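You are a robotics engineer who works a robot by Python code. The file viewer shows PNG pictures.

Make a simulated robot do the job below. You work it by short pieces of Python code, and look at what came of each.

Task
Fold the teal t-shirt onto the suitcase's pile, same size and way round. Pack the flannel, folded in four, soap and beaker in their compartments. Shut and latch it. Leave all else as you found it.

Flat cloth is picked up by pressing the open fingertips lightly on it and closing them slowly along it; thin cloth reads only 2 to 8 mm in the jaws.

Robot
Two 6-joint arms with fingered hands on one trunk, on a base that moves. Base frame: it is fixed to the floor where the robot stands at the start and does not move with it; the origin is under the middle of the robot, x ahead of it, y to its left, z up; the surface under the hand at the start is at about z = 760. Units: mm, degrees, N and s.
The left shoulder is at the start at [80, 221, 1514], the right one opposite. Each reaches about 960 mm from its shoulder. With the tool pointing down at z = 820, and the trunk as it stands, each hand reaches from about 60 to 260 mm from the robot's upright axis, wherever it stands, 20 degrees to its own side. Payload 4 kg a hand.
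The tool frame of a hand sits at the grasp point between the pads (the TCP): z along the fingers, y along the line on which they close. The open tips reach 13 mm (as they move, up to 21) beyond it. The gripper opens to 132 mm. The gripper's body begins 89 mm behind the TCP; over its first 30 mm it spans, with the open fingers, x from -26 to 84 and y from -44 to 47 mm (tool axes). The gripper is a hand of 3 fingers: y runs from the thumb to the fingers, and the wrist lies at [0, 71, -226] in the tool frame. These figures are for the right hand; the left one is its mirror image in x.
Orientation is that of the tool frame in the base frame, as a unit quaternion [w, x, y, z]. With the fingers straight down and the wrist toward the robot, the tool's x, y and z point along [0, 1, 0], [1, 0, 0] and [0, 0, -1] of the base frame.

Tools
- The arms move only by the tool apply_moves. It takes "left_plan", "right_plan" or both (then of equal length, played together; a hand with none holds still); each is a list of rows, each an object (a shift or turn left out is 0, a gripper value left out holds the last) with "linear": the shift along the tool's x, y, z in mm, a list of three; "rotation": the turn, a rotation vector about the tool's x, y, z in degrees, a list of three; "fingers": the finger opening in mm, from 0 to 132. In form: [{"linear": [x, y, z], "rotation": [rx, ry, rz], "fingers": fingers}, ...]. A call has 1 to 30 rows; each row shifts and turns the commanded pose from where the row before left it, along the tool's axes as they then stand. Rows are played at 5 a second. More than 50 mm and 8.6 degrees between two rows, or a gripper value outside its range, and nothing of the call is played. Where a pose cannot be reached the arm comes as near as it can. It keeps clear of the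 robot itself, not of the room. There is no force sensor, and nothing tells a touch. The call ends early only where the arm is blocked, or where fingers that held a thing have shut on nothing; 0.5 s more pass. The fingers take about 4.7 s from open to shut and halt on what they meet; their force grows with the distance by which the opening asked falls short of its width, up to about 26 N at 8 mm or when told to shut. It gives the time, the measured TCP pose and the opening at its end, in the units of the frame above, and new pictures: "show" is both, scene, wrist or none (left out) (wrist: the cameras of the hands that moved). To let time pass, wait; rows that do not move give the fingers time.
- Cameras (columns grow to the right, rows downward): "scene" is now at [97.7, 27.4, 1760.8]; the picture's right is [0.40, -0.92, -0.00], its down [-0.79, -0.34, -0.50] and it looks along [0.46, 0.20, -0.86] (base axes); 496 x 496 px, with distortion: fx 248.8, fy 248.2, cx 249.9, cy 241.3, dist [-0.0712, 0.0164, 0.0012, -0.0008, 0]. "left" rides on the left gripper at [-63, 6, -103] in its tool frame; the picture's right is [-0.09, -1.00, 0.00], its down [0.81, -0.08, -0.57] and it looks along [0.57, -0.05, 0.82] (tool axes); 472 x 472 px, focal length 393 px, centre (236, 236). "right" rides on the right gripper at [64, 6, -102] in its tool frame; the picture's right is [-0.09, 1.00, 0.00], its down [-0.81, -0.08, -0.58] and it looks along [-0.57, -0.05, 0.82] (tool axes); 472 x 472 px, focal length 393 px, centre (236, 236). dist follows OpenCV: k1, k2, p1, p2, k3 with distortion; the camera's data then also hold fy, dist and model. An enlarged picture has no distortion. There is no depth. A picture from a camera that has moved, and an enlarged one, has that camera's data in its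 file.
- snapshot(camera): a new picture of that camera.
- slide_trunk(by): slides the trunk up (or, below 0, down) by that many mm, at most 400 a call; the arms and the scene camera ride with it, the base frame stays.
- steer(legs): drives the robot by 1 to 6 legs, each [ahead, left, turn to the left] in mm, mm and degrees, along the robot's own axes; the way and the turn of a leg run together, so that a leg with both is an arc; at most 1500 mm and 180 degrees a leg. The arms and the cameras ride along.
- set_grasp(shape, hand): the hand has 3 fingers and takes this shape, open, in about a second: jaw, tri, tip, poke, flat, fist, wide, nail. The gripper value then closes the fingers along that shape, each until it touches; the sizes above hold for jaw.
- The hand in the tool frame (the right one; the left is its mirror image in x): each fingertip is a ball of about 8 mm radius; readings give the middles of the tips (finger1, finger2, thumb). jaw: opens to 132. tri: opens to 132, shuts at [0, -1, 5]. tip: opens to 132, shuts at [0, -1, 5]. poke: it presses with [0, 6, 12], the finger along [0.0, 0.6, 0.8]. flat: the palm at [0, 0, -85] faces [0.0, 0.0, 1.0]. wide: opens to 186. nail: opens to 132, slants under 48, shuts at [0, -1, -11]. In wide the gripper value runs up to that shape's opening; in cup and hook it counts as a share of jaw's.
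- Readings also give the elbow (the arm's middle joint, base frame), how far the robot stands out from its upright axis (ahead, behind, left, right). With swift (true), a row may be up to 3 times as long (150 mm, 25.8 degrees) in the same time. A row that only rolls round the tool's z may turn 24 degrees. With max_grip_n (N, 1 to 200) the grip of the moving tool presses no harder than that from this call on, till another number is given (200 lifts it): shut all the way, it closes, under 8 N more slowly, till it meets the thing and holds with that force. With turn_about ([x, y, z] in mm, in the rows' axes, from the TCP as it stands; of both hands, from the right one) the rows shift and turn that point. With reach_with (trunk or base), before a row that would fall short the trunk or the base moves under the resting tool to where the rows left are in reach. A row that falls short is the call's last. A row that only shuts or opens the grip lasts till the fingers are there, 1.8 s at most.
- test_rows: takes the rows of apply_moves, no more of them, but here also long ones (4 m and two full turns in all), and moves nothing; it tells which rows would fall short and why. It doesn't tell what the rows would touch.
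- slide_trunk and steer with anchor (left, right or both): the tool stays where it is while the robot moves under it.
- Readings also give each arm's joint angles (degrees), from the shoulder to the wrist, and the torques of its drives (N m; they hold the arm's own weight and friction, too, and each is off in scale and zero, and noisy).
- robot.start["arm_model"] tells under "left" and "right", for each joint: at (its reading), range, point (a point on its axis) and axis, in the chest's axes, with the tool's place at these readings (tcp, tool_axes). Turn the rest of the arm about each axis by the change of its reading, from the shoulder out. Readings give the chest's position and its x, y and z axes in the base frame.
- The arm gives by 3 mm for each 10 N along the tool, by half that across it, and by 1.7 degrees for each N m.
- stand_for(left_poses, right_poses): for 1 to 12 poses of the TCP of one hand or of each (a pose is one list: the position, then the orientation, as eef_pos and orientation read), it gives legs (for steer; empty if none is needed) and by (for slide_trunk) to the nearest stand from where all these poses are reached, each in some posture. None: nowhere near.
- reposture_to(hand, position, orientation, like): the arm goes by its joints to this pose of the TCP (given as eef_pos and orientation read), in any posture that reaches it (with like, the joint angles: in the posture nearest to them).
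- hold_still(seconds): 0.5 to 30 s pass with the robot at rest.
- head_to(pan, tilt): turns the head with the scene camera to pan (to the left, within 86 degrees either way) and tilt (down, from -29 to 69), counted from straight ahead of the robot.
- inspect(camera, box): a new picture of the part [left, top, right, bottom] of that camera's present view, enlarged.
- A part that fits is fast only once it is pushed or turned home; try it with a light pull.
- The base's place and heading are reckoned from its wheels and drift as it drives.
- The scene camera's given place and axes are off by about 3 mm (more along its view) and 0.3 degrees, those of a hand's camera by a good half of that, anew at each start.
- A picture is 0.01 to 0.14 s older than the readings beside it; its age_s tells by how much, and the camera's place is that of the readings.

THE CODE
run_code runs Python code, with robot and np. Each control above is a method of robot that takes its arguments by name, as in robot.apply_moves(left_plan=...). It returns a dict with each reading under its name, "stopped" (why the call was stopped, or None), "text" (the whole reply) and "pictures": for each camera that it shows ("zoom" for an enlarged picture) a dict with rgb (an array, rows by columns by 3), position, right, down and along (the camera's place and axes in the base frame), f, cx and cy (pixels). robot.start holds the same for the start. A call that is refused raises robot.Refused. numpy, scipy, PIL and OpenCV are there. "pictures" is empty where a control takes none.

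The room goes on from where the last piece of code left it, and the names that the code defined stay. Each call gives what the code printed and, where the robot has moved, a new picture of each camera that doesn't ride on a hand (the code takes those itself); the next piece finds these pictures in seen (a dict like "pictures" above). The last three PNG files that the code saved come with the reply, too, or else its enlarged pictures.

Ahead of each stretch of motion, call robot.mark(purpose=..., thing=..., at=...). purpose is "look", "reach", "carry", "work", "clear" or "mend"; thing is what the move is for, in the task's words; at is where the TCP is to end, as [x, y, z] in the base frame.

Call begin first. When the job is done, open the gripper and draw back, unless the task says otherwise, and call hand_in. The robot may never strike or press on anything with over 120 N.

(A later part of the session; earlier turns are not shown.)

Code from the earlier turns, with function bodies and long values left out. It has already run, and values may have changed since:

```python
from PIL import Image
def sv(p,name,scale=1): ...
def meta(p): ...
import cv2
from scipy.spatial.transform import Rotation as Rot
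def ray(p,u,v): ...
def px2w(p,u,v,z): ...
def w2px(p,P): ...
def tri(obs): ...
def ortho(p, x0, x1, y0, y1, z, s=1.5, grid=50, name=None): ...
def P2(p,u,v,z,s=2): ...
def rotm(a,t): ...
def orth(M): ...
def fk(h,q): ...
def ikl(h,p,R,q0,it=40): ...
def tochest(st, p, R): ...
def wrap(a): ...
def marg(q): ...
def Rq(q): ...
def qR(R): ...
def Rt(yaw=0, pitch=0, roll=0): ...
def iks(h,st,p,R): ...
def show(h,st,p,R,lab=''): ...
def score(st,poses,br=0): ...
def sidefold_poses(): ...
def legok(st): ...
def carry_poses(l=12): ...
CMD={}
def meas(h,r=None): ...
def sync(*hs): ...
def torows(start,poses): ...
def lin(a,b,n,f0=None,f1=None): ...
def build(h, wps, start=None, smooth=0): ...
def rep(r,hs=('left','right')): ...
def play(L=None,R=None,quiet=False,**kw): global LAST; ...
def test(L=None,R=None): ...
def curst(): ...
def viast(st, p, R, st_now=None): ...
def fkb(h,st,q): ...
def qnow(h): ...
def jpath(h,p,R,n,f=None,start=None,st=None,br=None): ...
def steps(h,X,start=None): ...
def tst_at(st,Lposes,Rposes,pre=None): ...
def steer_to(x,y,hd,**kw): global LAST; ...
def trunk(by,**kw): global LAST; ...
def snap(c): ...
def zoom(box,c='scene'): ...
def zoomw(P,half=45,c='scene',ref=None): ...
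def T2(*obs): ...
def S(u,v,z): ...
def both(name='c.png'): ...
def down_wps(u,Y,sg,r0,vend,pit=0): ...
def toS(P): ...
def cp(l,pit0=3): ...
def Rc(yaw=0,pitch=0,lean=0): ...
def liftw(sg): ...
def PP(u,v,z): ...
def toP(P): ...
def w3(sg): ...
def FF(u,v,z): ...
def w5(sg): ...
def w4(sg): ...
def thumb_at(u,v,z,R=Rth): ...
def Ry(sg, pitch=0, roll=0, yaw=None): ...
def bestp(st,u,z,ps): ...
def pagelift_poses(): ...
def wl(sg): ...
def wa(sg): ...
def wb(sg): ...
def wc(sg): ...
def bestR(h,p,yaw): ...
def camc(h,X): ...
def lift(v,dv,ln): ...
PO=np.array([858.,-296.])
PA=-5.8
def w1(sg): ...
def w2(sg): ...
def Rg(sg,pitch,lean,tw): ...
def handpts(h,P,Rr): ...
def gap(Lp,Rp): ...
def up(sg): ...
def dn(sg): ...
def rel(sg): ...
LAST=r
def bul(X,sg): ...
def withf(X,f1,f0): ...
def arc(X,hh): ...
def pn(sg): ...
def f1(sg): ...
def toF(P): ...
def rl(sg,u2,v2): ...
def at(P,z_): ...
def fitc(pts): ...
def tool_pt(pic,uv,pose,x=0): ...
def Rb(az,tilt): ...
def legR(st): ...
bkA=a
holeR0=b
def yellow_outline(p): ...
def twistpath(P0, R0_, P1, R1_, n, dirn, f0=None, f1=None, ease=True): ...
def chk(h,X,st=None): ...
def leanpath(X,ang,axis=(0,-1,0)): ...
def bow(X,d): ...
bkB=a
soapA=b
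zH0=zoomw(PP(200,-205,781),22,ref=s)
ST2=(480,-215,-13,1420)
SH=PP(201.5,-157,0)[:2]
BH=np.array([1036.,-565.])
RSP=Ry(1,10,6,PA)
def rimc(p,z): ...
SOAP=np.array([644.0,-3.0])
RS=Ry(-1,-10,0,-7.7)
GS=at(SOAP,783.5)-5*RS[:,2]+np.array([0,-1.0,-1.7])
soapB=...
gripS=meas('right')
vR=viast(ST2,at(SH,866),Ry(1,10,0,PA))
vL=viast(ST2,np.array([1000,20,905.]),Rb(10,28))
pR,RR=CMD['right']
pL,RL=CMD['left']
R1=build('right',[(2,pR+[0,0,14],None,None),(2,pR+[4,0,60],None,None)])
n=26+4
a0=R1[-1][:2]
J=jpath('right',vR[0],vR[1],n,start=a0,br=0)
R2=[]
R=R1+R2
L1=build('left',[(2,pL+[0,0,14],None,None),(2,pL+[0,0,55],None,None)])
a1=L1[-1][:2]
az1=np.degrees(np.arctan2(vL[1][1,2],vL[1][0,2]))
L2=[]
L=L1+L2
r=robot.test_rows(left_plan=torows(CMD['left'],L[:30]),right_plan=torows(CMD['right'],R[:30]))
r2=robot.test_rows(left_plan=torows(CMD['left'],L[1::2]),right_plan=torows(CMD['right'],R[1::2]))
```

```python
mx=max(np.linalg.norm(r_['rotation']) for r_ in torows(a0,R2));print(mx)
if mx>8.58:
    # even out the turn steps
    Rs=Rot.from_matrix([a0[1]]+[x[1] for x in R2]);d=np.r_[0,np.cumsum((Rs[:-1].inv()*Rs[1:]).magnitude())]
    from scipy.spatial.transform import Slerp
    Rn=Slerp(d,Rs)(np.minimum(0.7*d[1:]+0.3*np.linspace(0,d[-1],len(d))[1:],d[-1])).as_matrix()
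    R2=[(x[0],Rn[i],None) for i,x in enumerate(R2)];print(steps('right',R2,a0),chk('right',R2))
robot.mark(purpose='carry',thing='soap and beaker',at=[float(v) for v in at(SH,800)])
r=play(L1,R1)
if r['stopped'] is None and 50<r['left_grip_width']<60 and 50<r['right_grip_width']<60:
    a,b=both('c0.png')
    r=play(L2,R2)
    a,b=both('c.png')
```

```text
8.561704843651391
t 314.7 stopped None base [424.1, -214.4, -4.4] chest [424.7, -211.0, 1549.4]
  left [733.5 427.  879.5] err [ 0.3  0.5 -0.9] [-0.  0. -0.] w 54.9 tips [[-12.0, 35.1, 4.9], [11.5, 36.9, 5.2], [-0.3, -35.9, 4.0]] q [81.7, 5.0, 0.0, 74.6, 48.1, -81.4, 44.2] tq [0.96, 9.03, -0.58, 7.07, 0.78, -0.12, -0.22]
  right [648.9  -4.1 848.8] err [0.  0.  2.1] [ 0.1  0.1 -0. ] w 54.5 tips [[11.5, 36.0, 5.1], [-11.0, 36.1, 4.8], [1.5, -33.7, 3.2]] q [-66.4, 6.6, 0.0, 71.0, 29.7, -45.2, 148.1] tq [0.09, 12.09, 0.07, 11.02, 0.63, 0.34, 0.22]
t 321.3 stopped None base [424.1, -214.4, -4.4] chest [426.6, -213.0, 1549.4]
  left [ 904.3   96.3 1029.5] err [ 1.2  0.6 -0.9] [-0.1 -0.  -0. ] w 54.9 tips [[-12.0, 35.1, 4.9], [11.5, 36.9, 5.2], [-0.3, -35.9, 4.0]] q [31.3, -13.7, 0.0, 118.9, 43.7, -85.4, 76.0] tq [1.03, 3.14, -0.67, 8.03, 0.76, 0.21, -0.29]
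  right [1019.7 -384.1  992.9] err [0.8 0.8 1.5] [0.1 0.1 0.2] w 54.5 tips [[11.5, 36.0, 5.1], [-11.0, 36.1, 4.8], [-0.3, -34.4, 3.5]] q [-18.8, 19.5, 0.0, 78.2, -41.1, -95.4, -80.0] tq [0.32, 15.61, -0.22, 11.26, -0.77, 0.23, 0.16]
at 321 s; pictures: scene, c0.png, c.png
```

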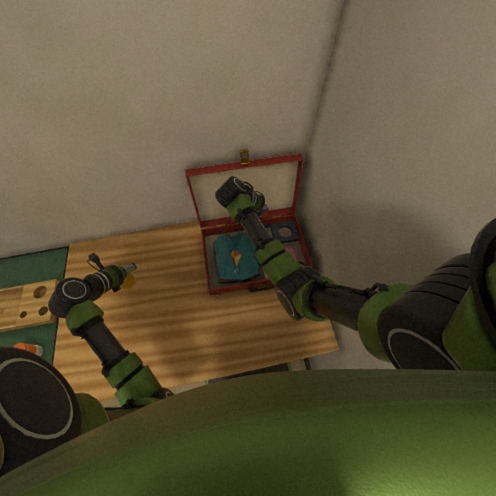

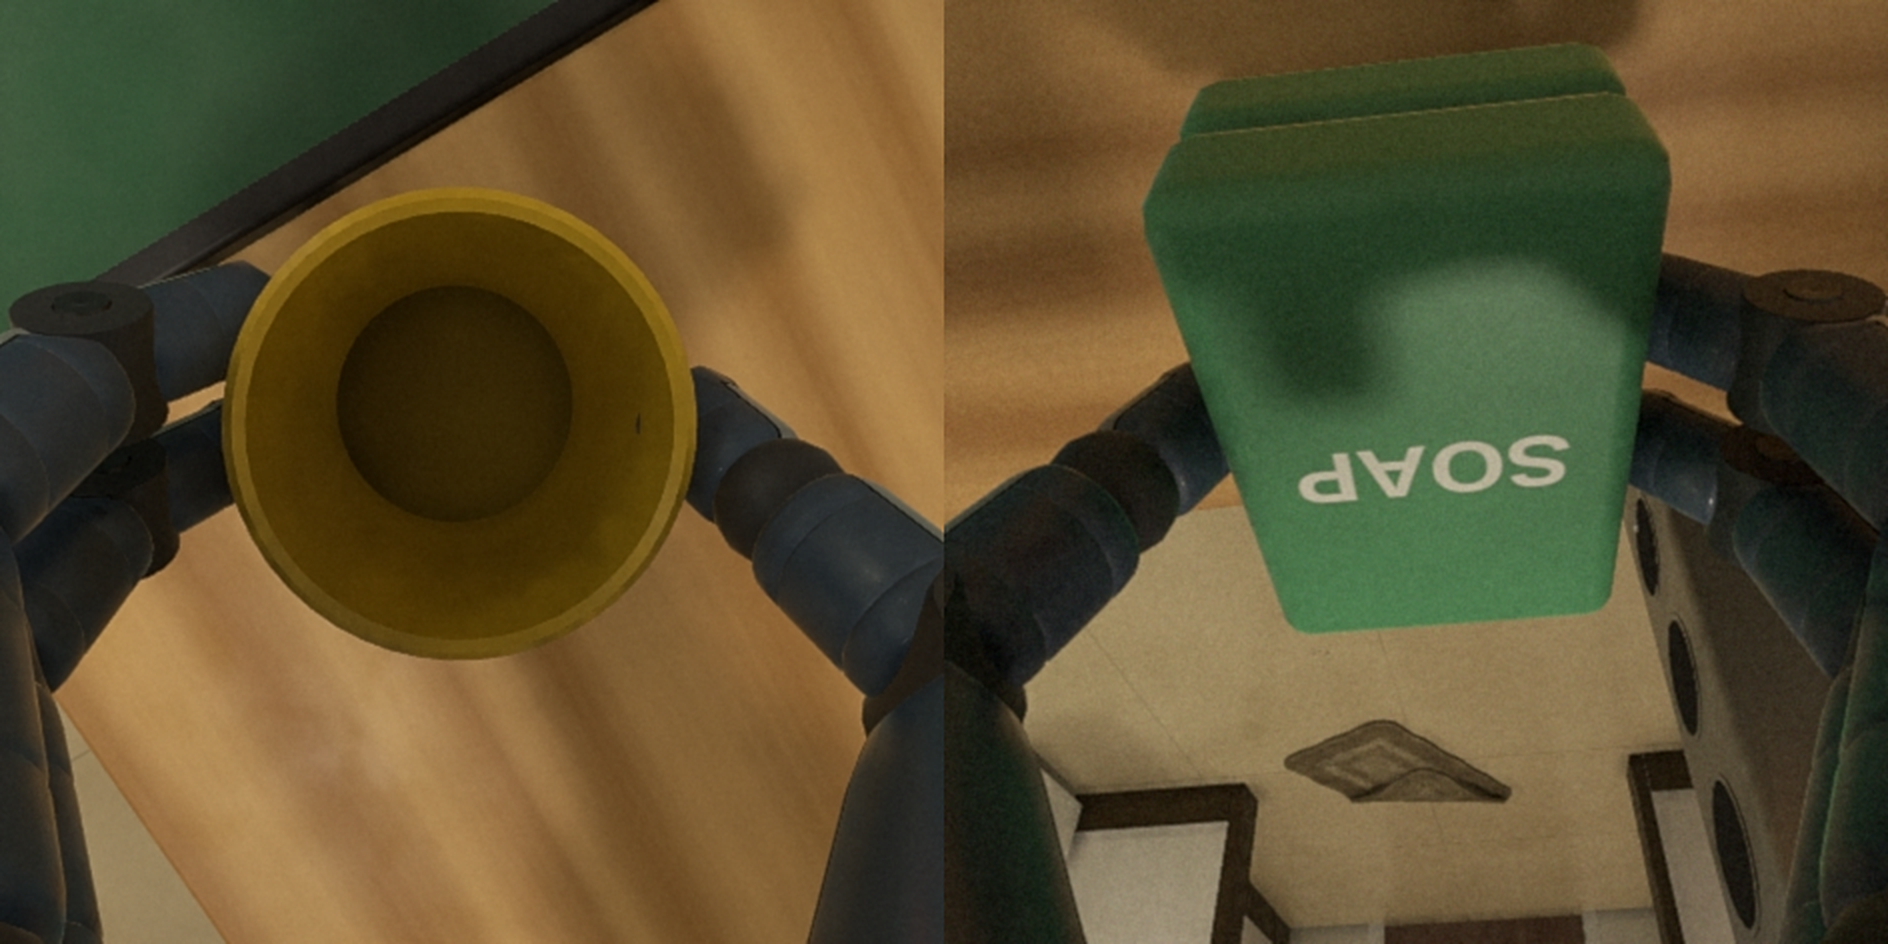

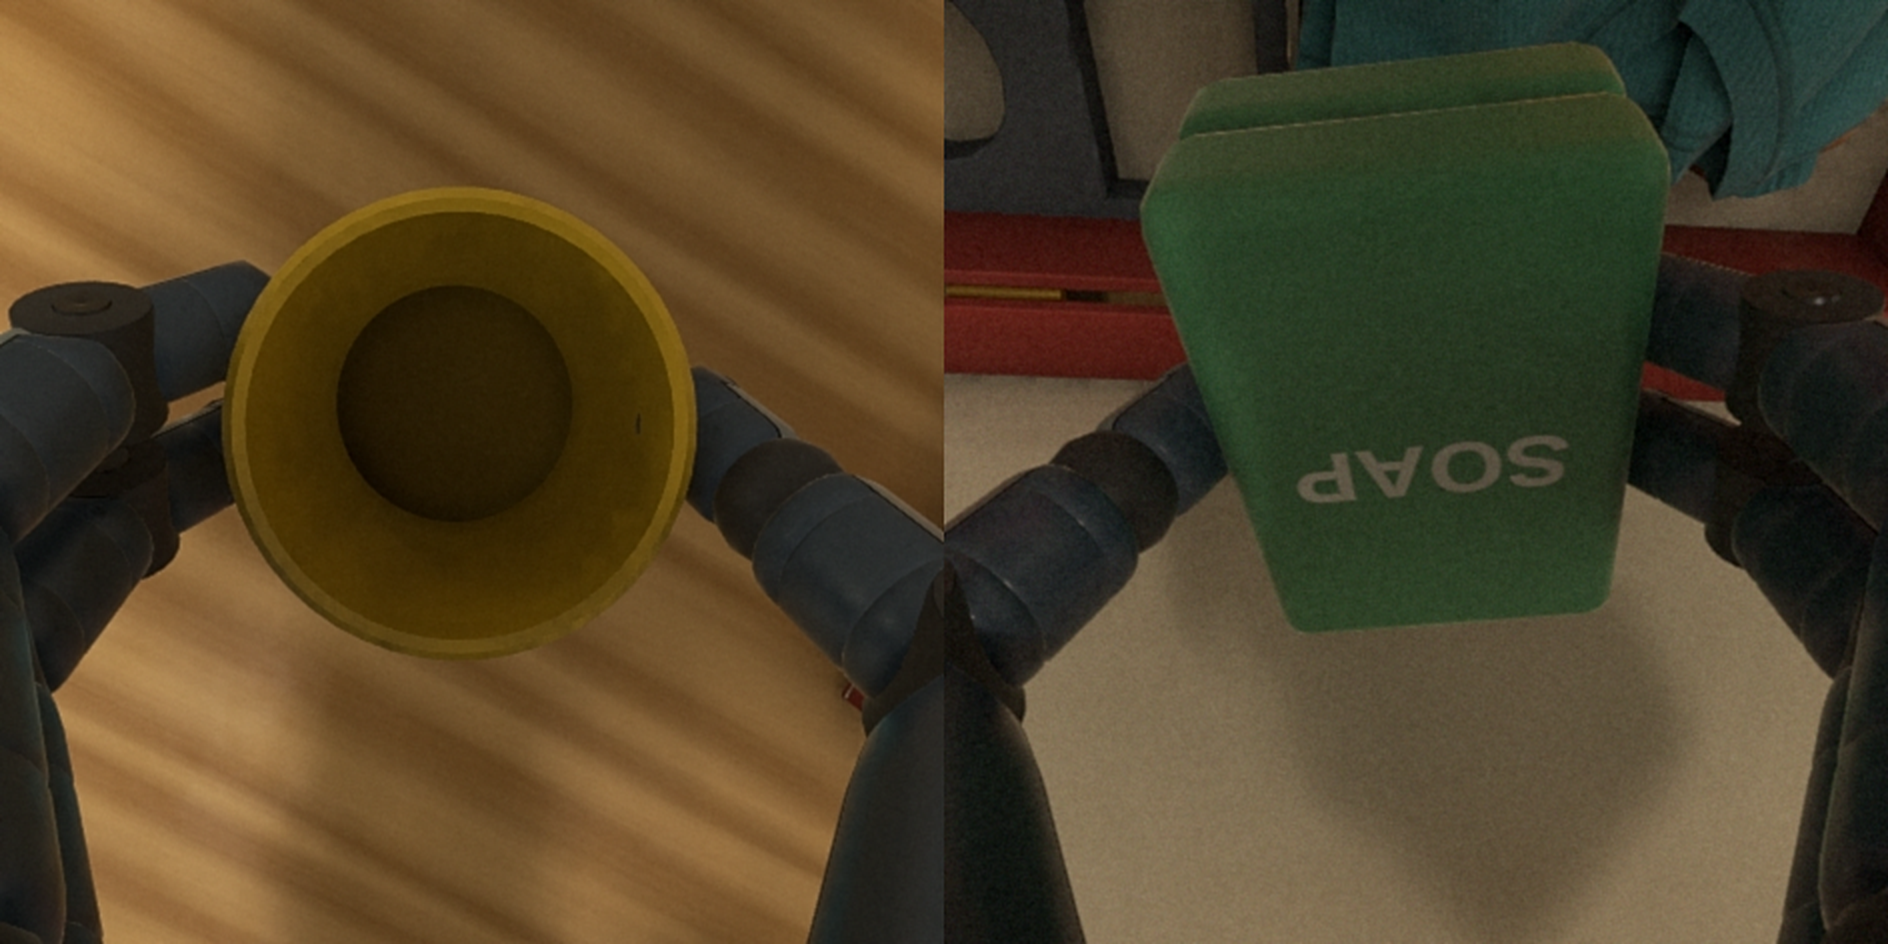

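```python
holeR1=b
print(LAST['text'][:2500])
```

```text
clock: 321.3
left_eef_pos: [904.3, 96.3, 1029.5]
left_orientation: [0.239, -0.157, 0.958, 0.038]
left_grip_width: 54.9
left_shape: jaw
left_fingertips: [[-12.0, 35.1, 4.9], [11.5, 36.9, 5.2], [-0.3, -35.9, 4.0]]
left_joint angles: [31.3, -13.7, 0.0, 118.9, 43.7, -85.4, 76.0]
left_joint torques: [1.03, 3.14, -0.67, 8.03, 0.76, 0.21, -0.29]
left_elbow: [475.0, -23.0, 1176.0]
right_eef_pos: [1019.7, -384.1, 992.9]
right_orientation: [0.086, -0.026, 0.996, 0.003]
right_grip_width: 54.5
right_shape: jaw
right_fingertips: [[11.5, 36.0, 5.1], [-11.0, 36.1, 4.8], [-0.3, -34.4, 3.5]]
right_joint angles: [-18.8, 19.5, 0.0, 78.2, -41.1, -95.4, -80.0]
right_joint torques: [0.32, 15.61, -0.22, 11.26, -0.77, 0.23, 0.16]
right_elbow: [641.0, -401.0, 1209.0]
left joints allow a turn about the tool's z of: [50.0, -70.0]
right joints allow a turn about the tool's z of: [40.0, -80.0]
trunk travel left (down, up): [-802.0, 38.0]
robot x, y, heading: [424.1, -214.4, -4.4]
stands out: [620.0, 290.0, 440.0, 310.0]
chest position: [426.6, -213.0, 1549.4]
chest axes: [[0.9967, -0.081, -0.0023], [0.081, 0.9967, -0.0005], [0.0023, 0.0003, 1.0]]
head pan, tilt: [-12.0, 62.1]
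at 321 s; pictures: none, as the robot has not moved
```

```python
robot.mark(purpose='carry',thing='soap',at=[float(v) for v in at(SH,800)])
r=steer_to(480,-215,-13)
a,b=both('c.png');holeR2=b
print(toP(CMD['right'][0]))
```

```text
t 323.2 stopped None base [483.7, -216.5, -13.2] chest [480.3, -214.2, 1549.4]
  left [ 999.7   18.7 1031. ] err [0. 0. 0.] [0. 0. 0.] w 54.9 tips [[-12.0, 35.1, 4.9], [11.5, 36.9, 5.2], [-0.3, -35.9, 4.0]] q [31.3, -13.7, 0.0, 119.1, 43.7, -85.4, 75.9] tq [0.39, 3.92, -0.66, 7.8, 0.56, 0.34, -0.16]
  right [1040.5 -474.   993.7] err [0. 0. 0.] [0. 0. 0.] w 54.5 tips [[11.5, 36.0, 5.1], [-11.0, 36.1, 4.8], [-0.3, -34.4, 3.5]] q [-18.8, 19.3, 0.0, 78.4, -41.2, -95.4, -80.0] tq [0.39, 16.83, -0.01, 10.74, -0.55, 0.25, 0.25]
[ 199.6 -158.6]
at 323 s; pictures: scene, c.png
```

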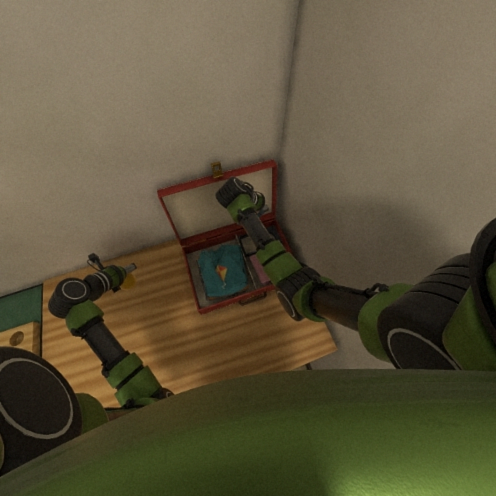

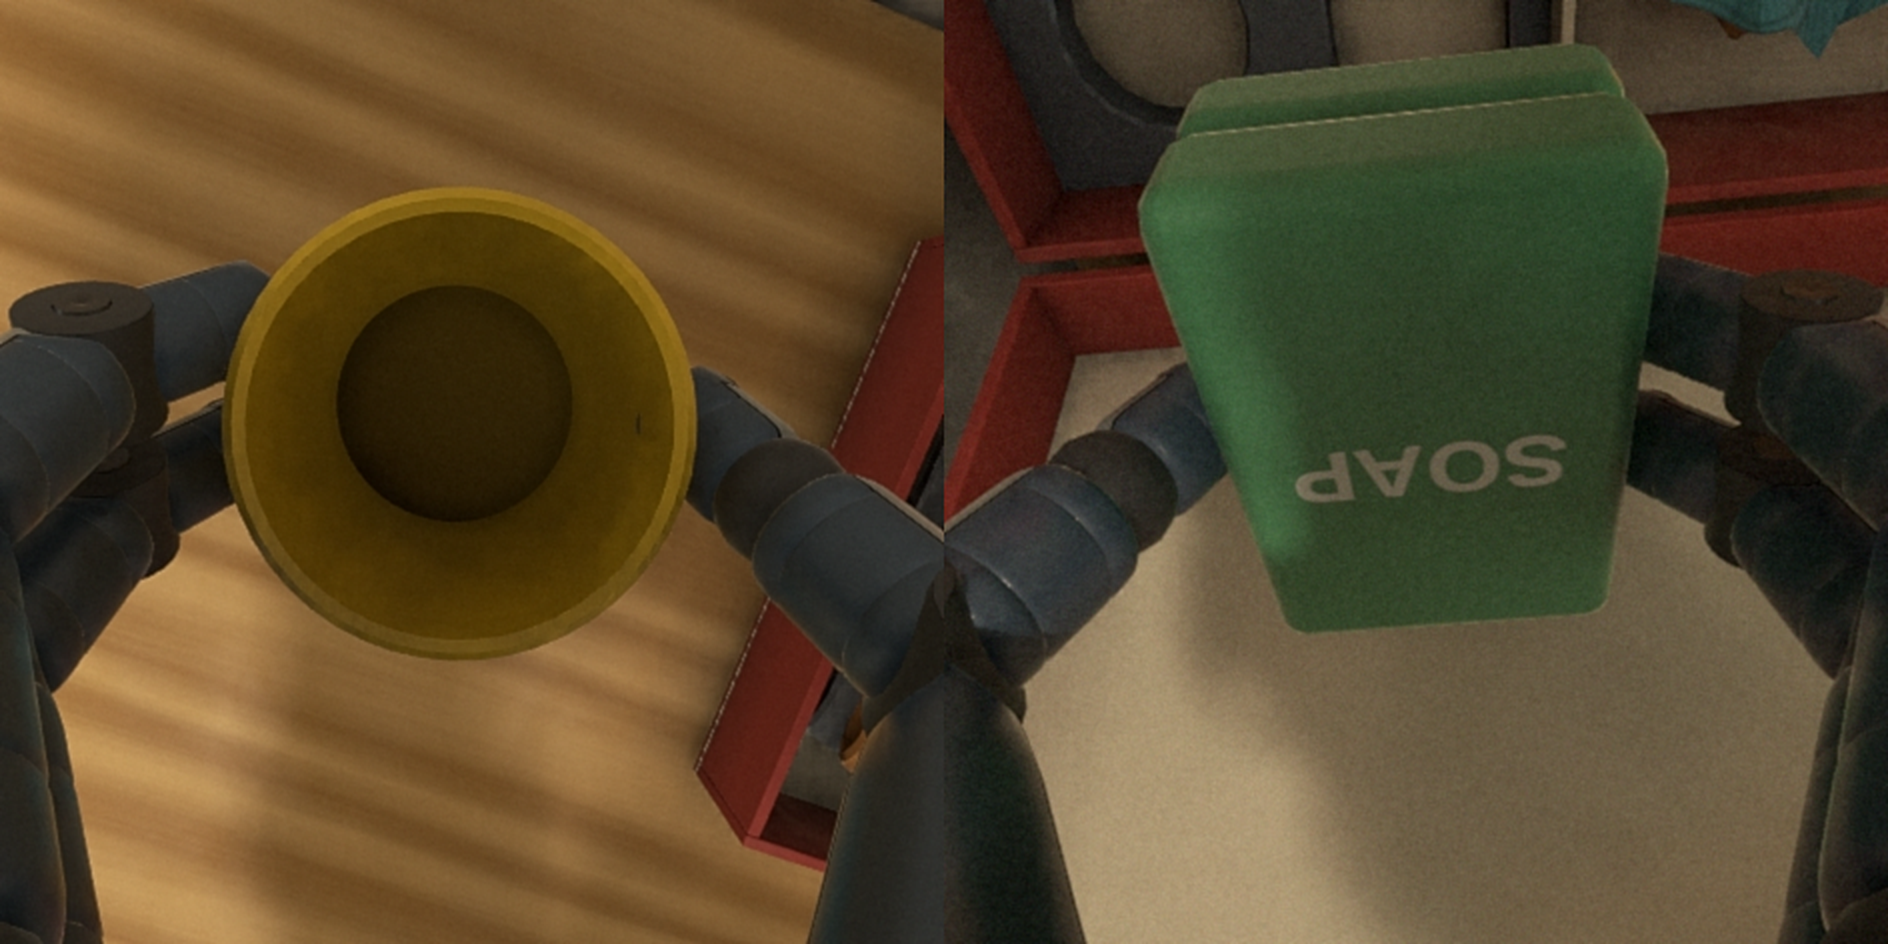

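```python
r=trunk(-128)
a,b=both('c.png');holeR3=b
s=snap('scene')
print(toP(CMD['right'][0]))
z=zoomw(PP(190,-190,790),38,ref=s);sv(z,'z.png',2);zH1=z
```

```text
t 325.4 stopped None base [483.7, -216.5, -13.2] chest [482.4, -214.4, 1421.1]
  left [1001.1   18.5  903.1] err [0. 0. 0.] [0. 0. 0.] w 54.9 tips [[-12.0, 35.1, 4.9], [11.5, 36.9, 5.2], [-0.3, -35.9, 4.0]] q [31.3, -13.7, 0.0, 119.3, 43.6, -85.5, 76.1] tq [0.72, 3.77, -0.82, 7.46, 0.71, 0.36, -0.26]
  right [1042.2 -473.9  865.5] err [0. 0. 0.] [0. 0. 0.] w 54.5 tips [[11.5, 36.0, 5.1], [-11.0, 36.1, 4.8], [-0.3, -34.4, 3.5]] q [-18.8, 19.3, 0.0, 78.5, -41.2, -95.5, -80.1] tq [0.05, 16.08, -0.15, 10.54, -0.6, 0.21, 0.25]
[ 201.2 -158.4]
at 325 s; pictures: scene, c.png, z.png
```

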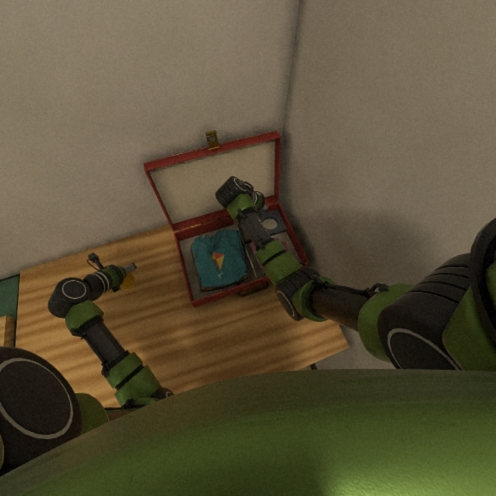

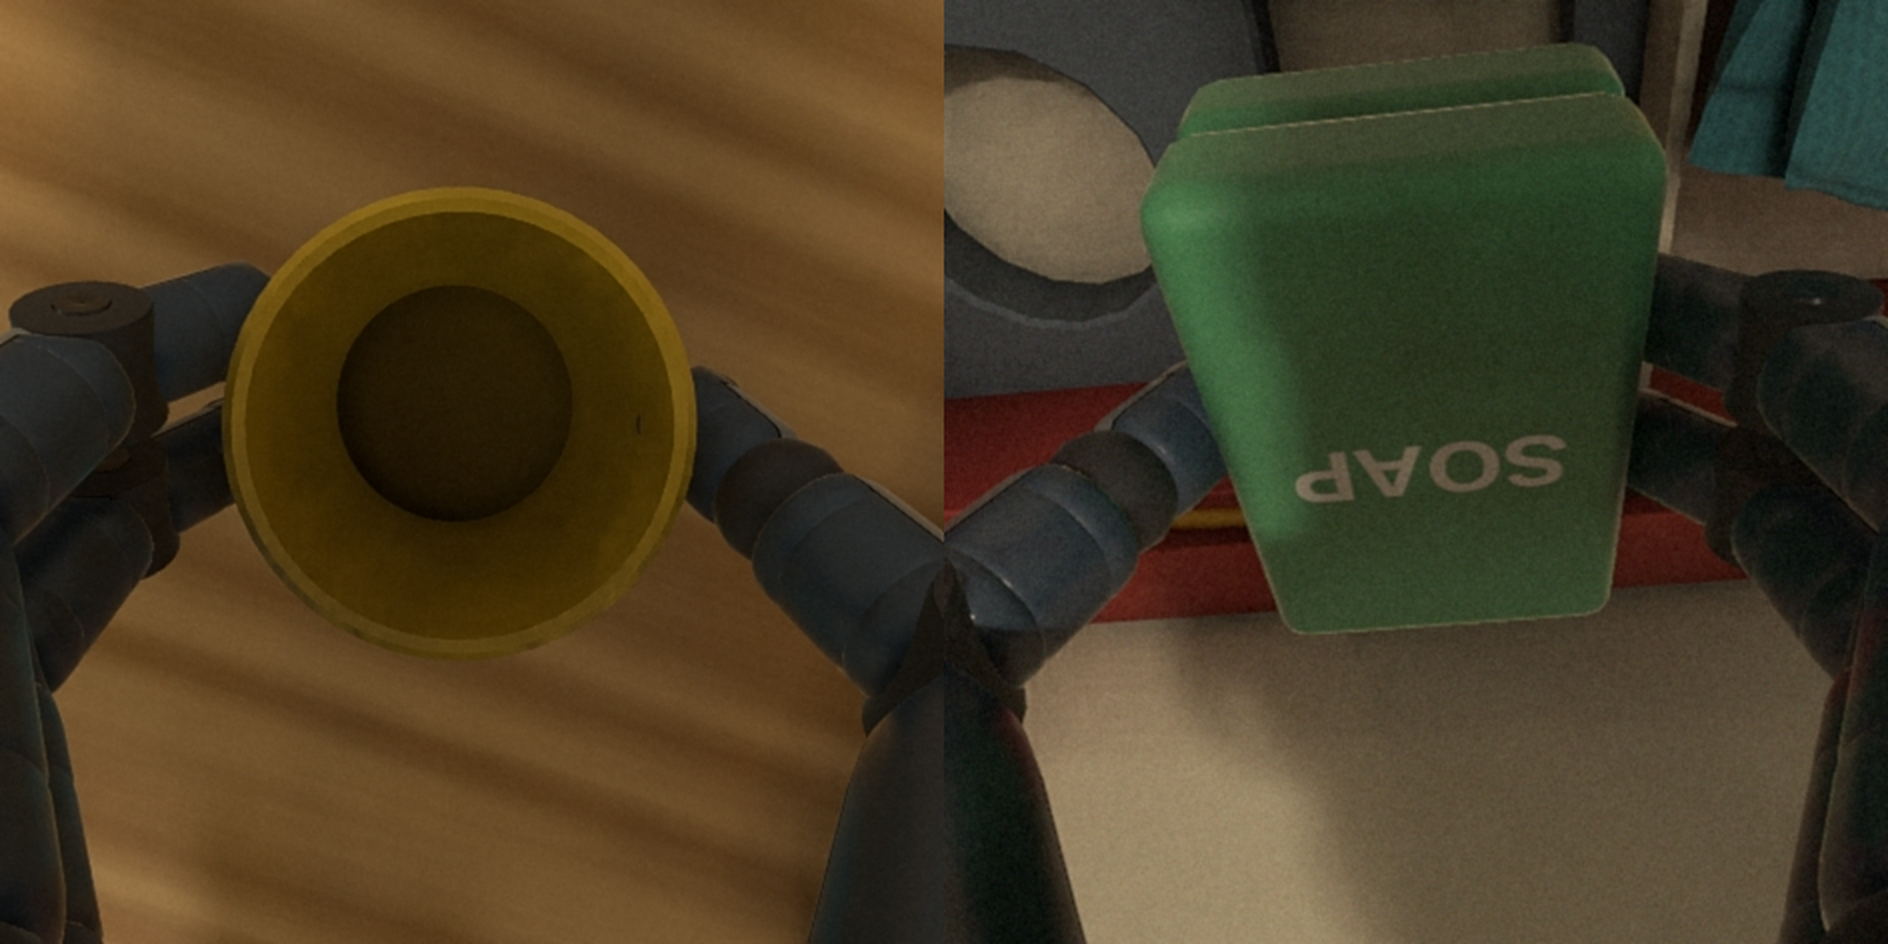

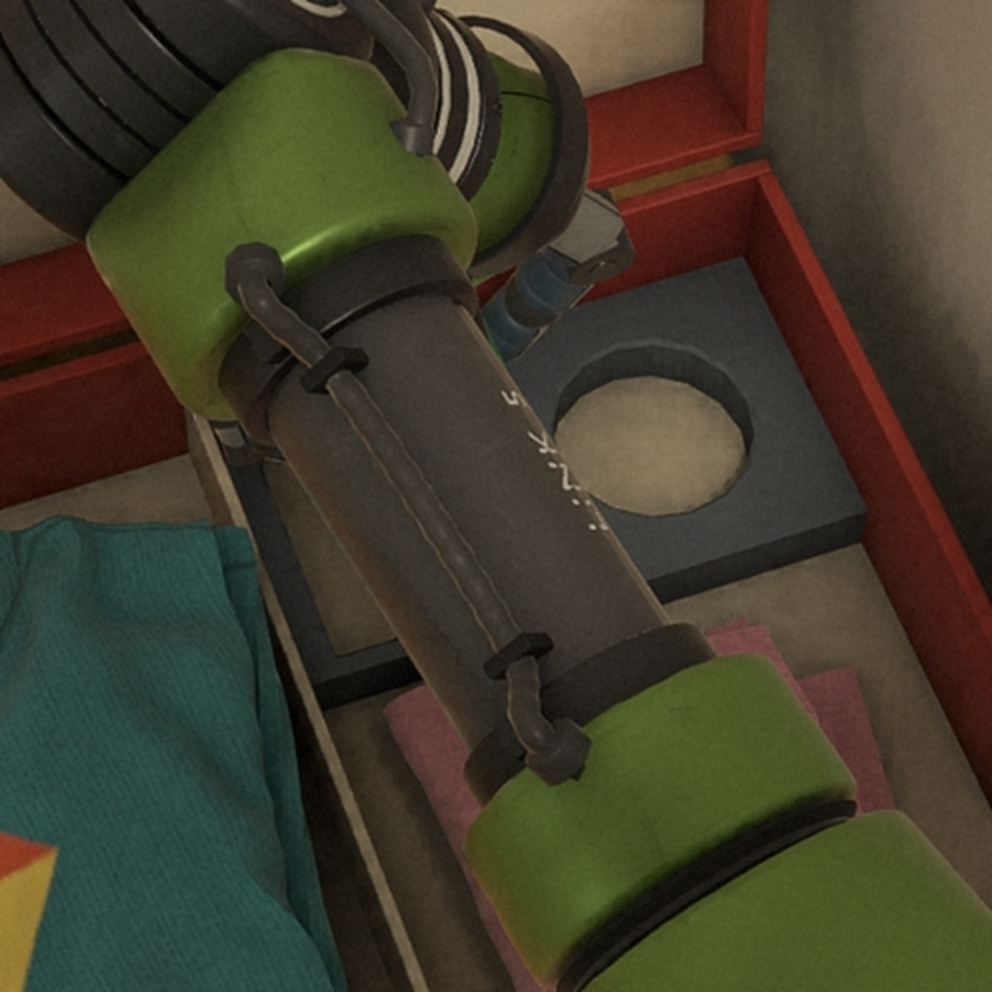

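```python
def orthoP(p,u0,u1,v0,v1,z,s=5,grid=10,gain=1.0):
    H=int((u1-u0)*s);W=int((v1-v0)*s)
    U=u1-(np.arange(H)+.5)/s;V=v1-(np.arange(W)+.5)/s
    UU,VV=np.meshgrid(U,V,indexing='ij');a_=np.radians(PA)
    P=np.stack([PO[0]+UU*np.cos(a_)-VV*np.sin(a_),PO[1]+UU*np.sin(a_)+VV*np.cos(a_),np.full_like(UU,z)],-1)
    uv=w2px(p,P).astype(np.float32)
    im=cv2.remap(np.ascontiguousarray(p['rgb']),uv[...,0],uv[...,1],cv2.INTER_CUBIC)
    im=np.clip(im.astype(float)*gain,0,255).astype(np.uint8)
    ov=im.copy()
    for x in range(int(np.ceil(u0/grid))*grid,int(u1)+1,grid): cv2.line(ov,(0,int((u1-x)*s)),(W,int((u1-x)*s)),(255,255,255),1)
    for y in range(int(np.ceil(v0/grid))*grid,int(v1)+1,grid): cv2.line(ov,(int((v1-y)*s),0),(int((v1-y)*s),H),(255,255,255),1)
    im=cv2.addWeighted(im,.85,ov,.15,0)
    for x in range(int(np.ceil(u0/grid))*grid,int(u1)+1,grid*2): cv2.putText(im,str(x),(2,int((u1-x)*s)-2),0,.4,(255,255,0),1)
    for y in range(int(np.ceil(v0/grid))*grid,int(v1)+1,grid*2): cv2.putText(im,str(y),(int((v1-y)*s)+2,12),0,.4,(255,255,0),1)
    return im
ims=[orthoP(p,130,270,-310,-100,781.5,s=4.5,gain=1.7) for p in (holeR0,holeR3,zH0,zH1)]
Image.fromarray(np.vstack([np.hstack(ims[:2]),np.hstack(ims[2:])])).save('o.png')
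ims=[orthoP(p,130,270,-310,-100,781.5,s=4.5,gain=1.7) for p in (holeR1,holeR2)]
Image.fromarray(np.hstack(ims)).save('o2.png')
```

```text
at 325 s; pictures: o.png, o2.png
```

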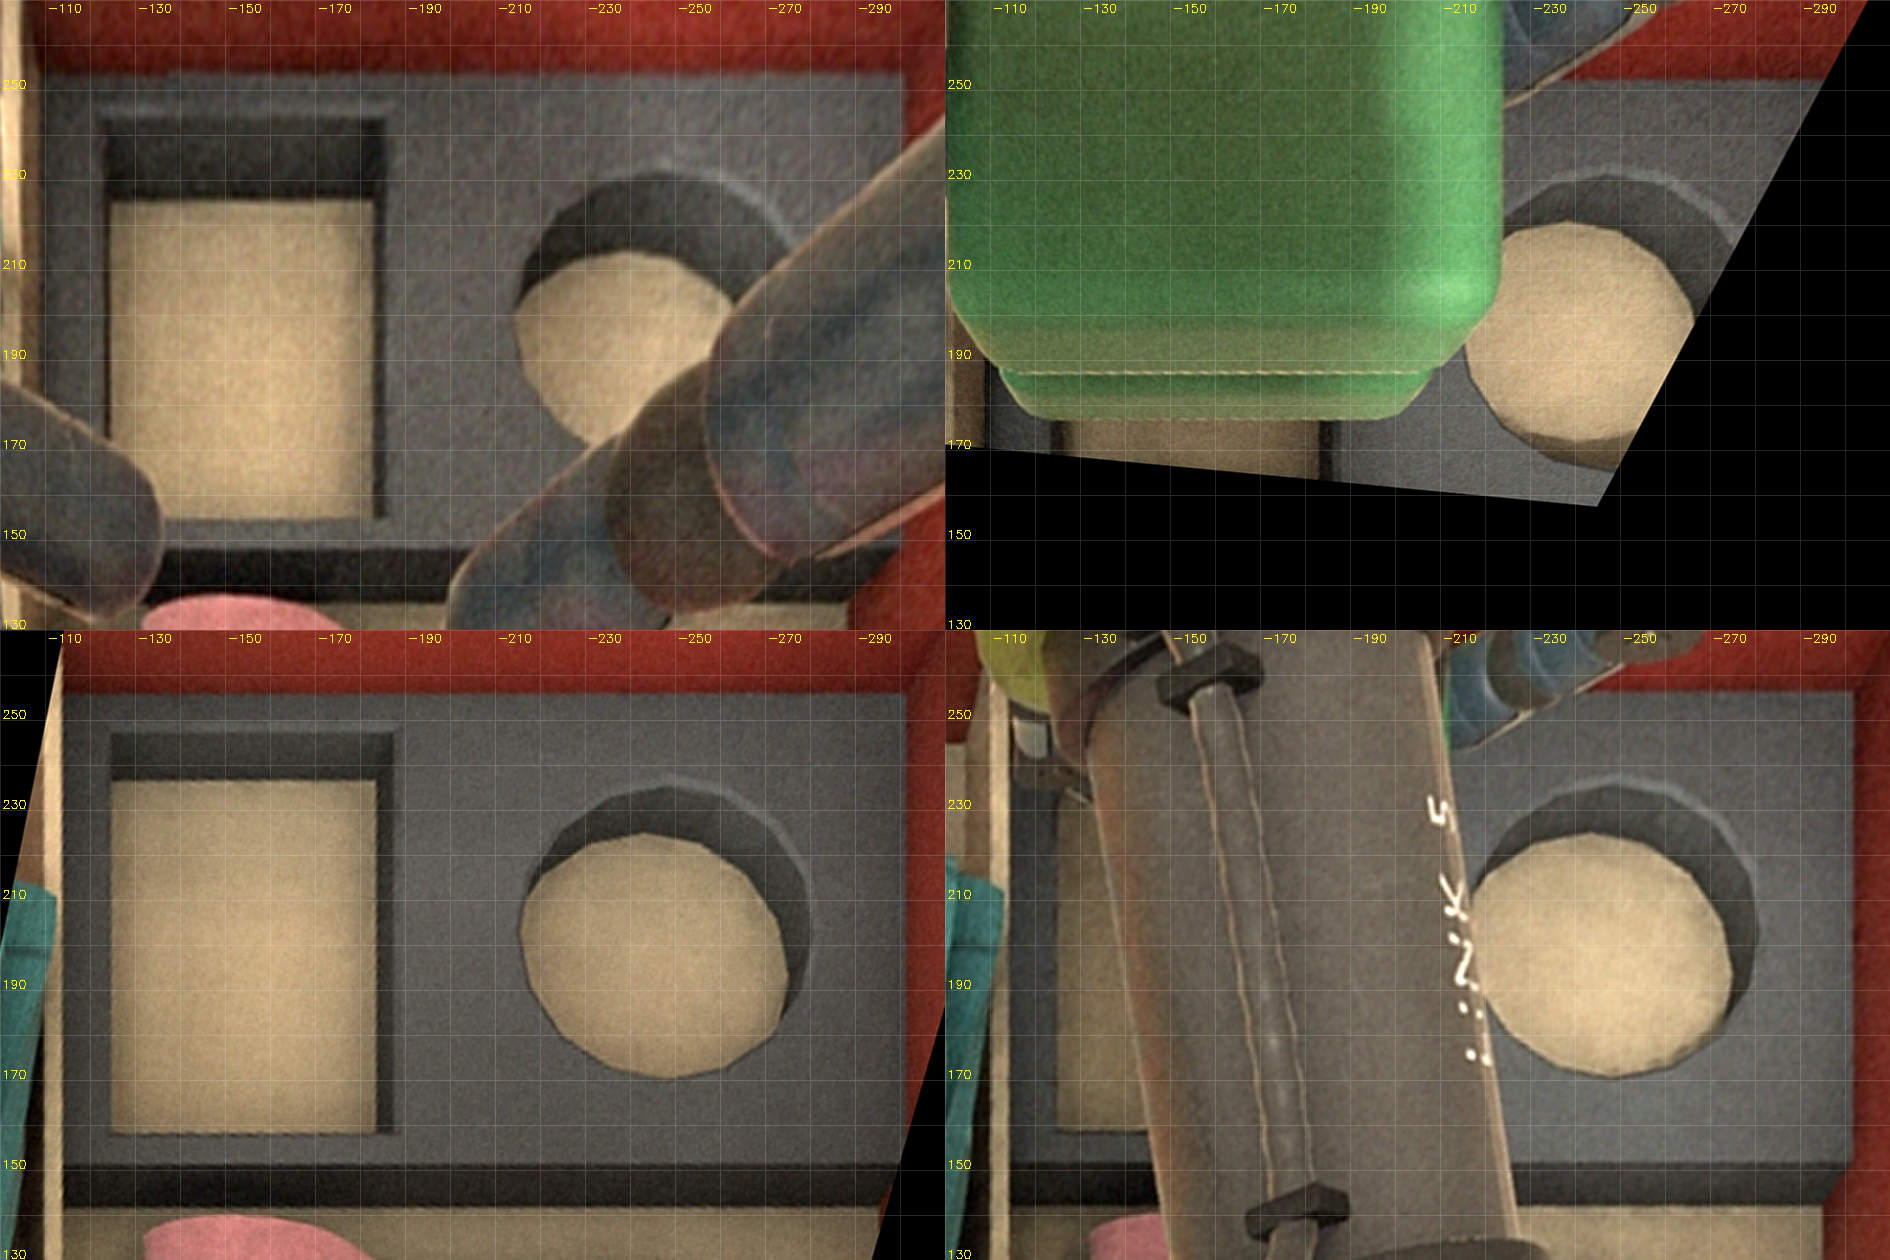

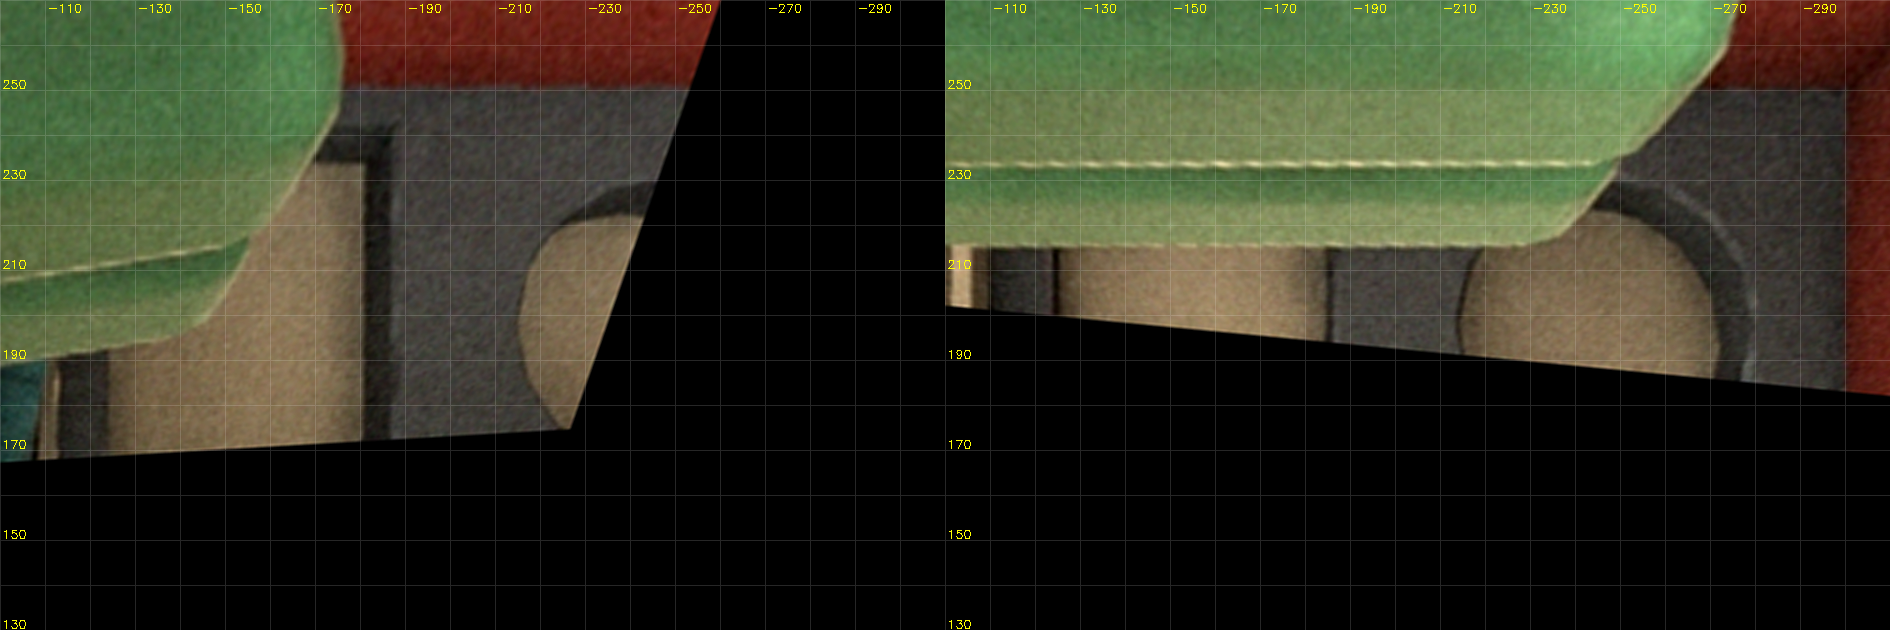

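```python
print('text P corner',T2((soapA,1343-944,290),(soapB,357,491)),'S',T2((soapA,1520-944,262),(soapB,624,452)))
def line_at(p,uv1,uv2,z,ang,c): 
    P=np.array([P2(p,*uv1,z),P2(p,*uv2,z)])[:,:2]-c;a_=np.radians(ang)
    return np.round(P@np.array([[np.cos(a_),-np.sin(a_)],[np.sin(a_),np.cos(a_)]]),1).tolist()
for z_ in (760,763,766): print('bottom edge',z_,line_at(soapB,(290,79),(620,44),z_,-7.7,SOAP),line_at(soapA,(1300-944,14),(1425-944,2),z_,-7.7,SOAP))
for z_ in (774,777,780): print('lid edge',z_,line_at(soapB,(245,140),(668,93),z_,-7.7,SOAP),line_at(soapA,(1280-944,44),(1545-944,19),z_,-7.7,SOAP))
for z_ in (785,787,789,791):
    print('far',z_,line_at(soapB,(370,633),(645,613),z_,-7.7,SOAP),line_at(soapA,(1345-944,420),(1540-944,404),z_,-7.7,SOAP))
    print(' left',line_at(soapB,(203,240),(340,615),z_,-7.7,SOAP),line_at(soapA,(1259-944,85),(1324-944,400),z_,-7.7,SOAP))
    print(' right',line_at(soapB,(727,190),(668,595),z_,-7.7,SOAP),line_at(soapA,(1573-944,60),(1558-944,390),z_,-7.7,SOAP))
ims=[orthoP(p,140,260,-290,-100,z_,s=5,gain=1.7) for z_ in (784.5,766) for p in (holeR0,holeR3)]
Image.fromarray(np.vstack([np.hstack(ims[:2]),np.hstack(ims[2:])])).save('o.png')
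print(gripS[0],np.round(gripS[1],3))
```

```text
text P corner (array([645.8,  14.9, 795.6]), np.float64(4.4)) S (array([646.4, -24.4, 798.5]), np.float64(5.0))
bottom edge 760 [[45.6, 20.1], [45.7, -25.7]] [[45.5, 23.3], [45.5, -3.3]]
bottom edge 763 [[46.5, 19.4], [46.6, -25.3]] [[46.3, 22.9], [46.2, -3.3]]
bottom edge 766 [[47.5, 18.7], [47.5, -24.8]] [[47.1, 22.5], [47.0, -3.3]]
lid edge 774 [[43.3, 24.6], [43.8, -29.7]] [[44.1, 26.4], [44.0, -26.8]]
lid edge 777 [[44.4, 23.6], [44.9, -29.1]] [[45.0, 25.9], [44.9, -26.3]]
lid edge 780 [[45.5, 22.7], [46.1, -28.4]] [[45.9, 25.4], [45.7, -25.9]]
far 785 [[-54.6, 25.5], [-53.9, -31.2]] [[-47.3, 26.3], [-46.7, -26.9]]
 left [[35.6, 30.2], [-47.5, 30.3]] [[40.4, 30.1], [-39.7, 30.8]]
 right [[35.7, -35.5], [-48.2, -35.3]] [[39.5, -30.8], [-42.3, -31.5]]
far 787 [[-51.7, 24.8], [-51.0, -30.7]] [[-45.6, 26.0], [-45.0, -26.6]]
 left [[36.7, 29.4], [-44.7, 29.5]] [[41.1, 29.7], [-38.1, 30.4]]
 right [[36.8, -34.9], [-45.4, -34.7]] [[40.2, -30.5], [-40.6, -31.2]]
far 789 [[-48.7, 24.1], [-48.0, -30.1]] [[-43.8, 25.6], [-43.3, -26.3]]
 left [[37.7, 28.6], [-41.9, 28.7]] [[41.7, 29.3], [-36.4, 30.0]]
 right [[37.8, -34.2], [-42.5, -34.1]] [[40.9, -30.1], [-38.9, -30.8]]
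far 791 [[-45.7, 23.4], [-45.0, -29.6]] [[-42.1, 25.2], [-41.5, -26.0]]
 left [[38.7, 27.8], [-39.1, 27.9]] [[42.4, 28.9], [-34.8, 29.6]]
 right [[38.8, -33.6], [-39.7, -33.5]] [[41.5, -29.8], [-37.3, -30.4]]
[644.6  -3.6 788. ] [[ 1.  -0.1 -0.2]
 [-0.1 -1.   0. ]
 [-0.2 -0.  -1. ]]
at 325 s; pictures: o.png
```

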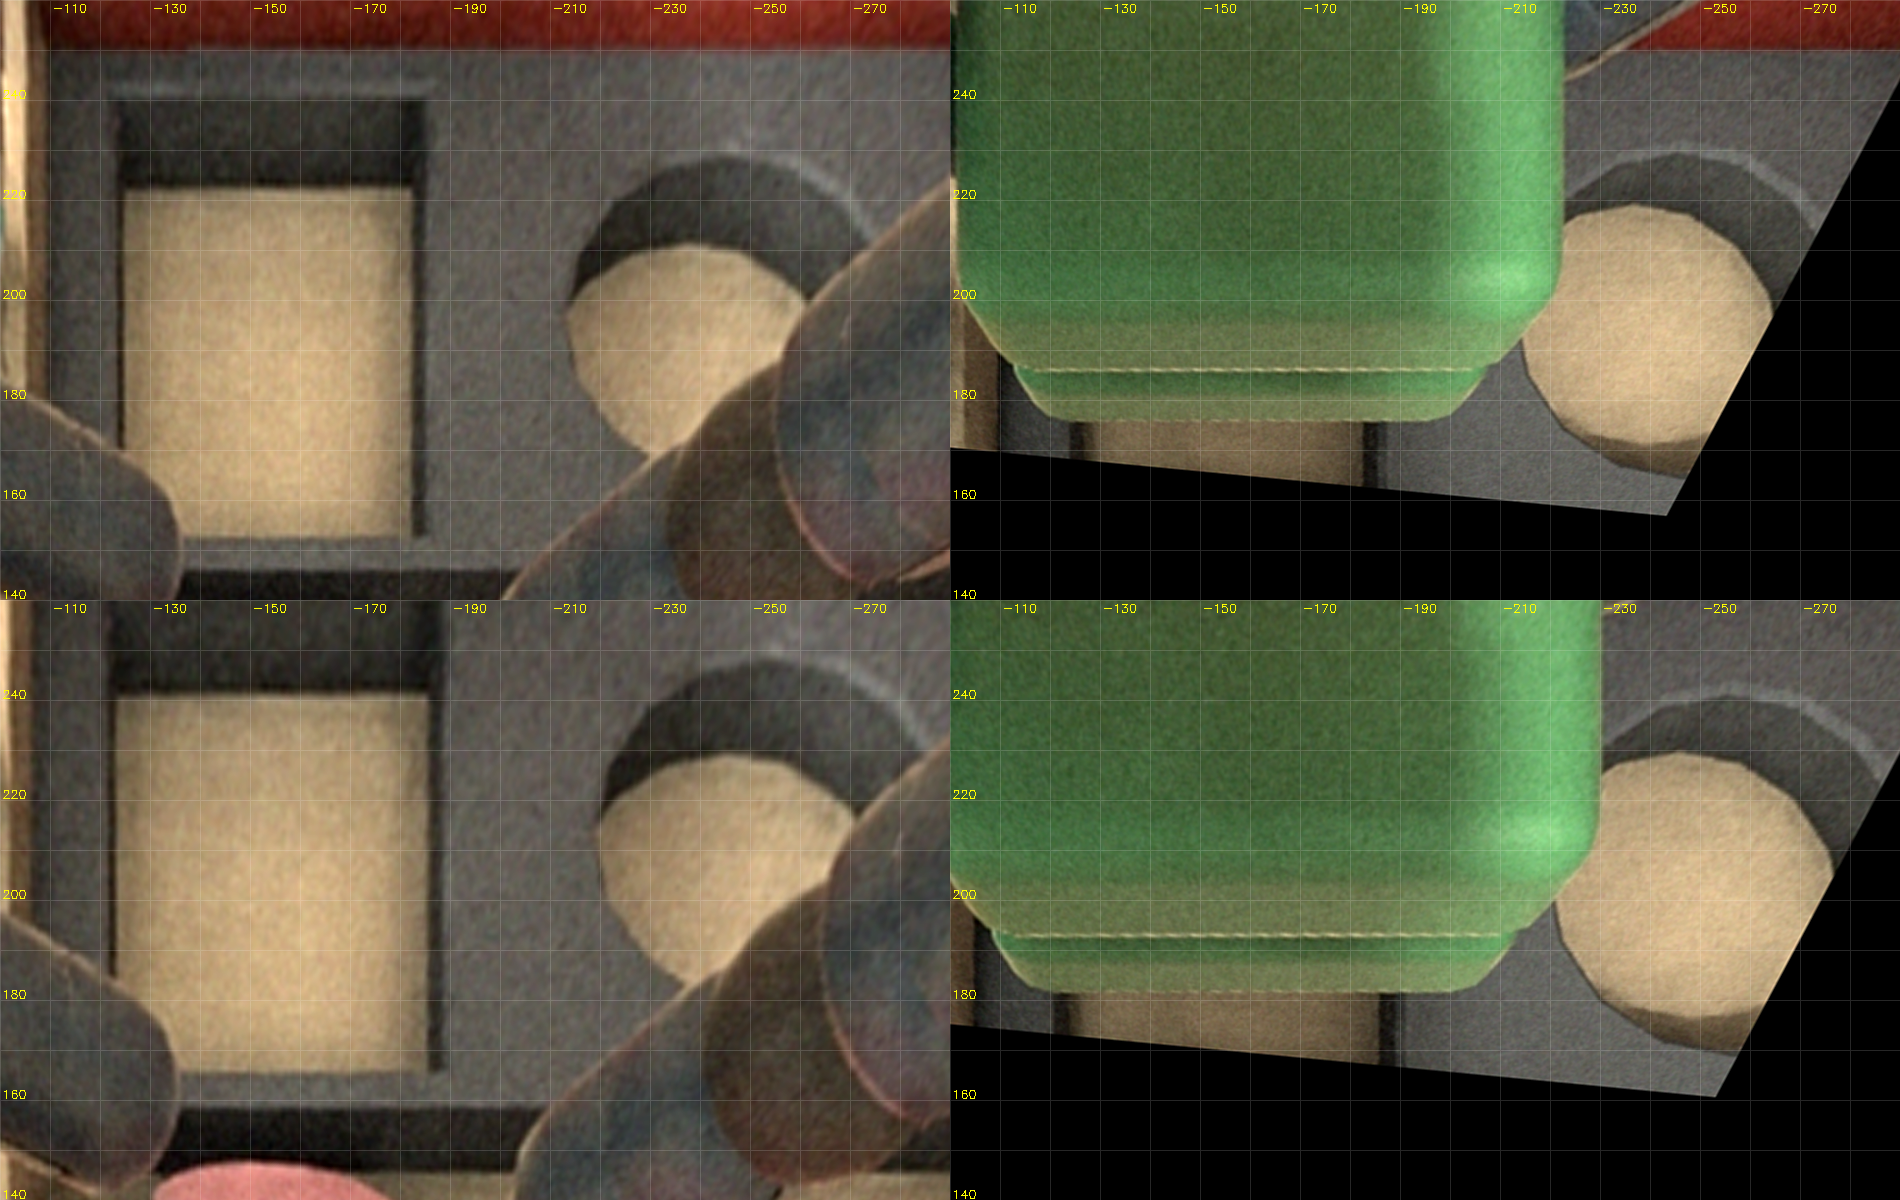

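```python
def Rz(d): return rotm([0,0,1],np.radians(d))
def Rx(d): return rotm([1,0,0],np.radians(d))
cb=at(SOAP,761.5)+Rz(-7.7)@np.array([3.1,-3.1,0])
cS=gripS[1].T@(cb-gripS[0]);RtS=gripS[1].T@Rz(-7.8);print(cS)
def soap_pose(u,v,z,roll=6,yaw=0):
    Rs=Rz(PA+yaw)@Rx(roll)@Rz(180);Rt_=Rs@RtS.T
    return PP(u,v,z)-Rt_@cS,Rt_
p1,R1_=soap_pose(196.8,-154.9,795)
p2,R2_=soap_pose(196.8,-154.9,803)
print(toP(p1),p1,toP(CMD['right'][0]))
R=build('right',[(5,p2,R2_,None),(2,p1,R1_,None)])
r=robot.test_rows(right_plan=torows(CMD['right'],R));print(r['text'][:500])
if 'every row is in reach' in r['text']:
    robot.mark(purpose='carry',thing='soap',at=[float(v) for v in p1])
    play(R=R)
    b=snap('right');holeR4=b;sv(b,'r.png',2)
    Image.fromarray(orthoP(b,135,235,-230,-90,785,s=7,gain=1.7)).save('o.png')
```

```text
[ 7.   2.6 25.7]
[ 199.2 -160.2] [1040.  -475.6  821.1] [ 201.2 -158.4]
every row is in reach
right fingertips at the last pose, as now bent (base frame): [[1033.0, -438.0, 817.0], [1056.0, -441.0, 821.0], [1037.0, -510.0, 814.0]]
t 327.2 stopped None base [483.7, -216.5, -13.2] chest [482.4, -214.5, 1421.1]
  right [1039.6 -476.   820.3] err [-0.4 -0.4 -0.8] [ 0.2 -0.  -0.1] w 54.5 tips [[11.5, 36.0, 5.1], [-11.0, 36.1, 4.8], [-0.3, -34.4, 3.5]] q [-16.0, 18.3, 0.0, 73.5, -35.0, -88.3, -77.4] tq [-0.82, 15.94, -0.2, 10.61, -0.55, 0.21, 0.27]
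at 327 s; pictures: scene, r.png, o.png
```

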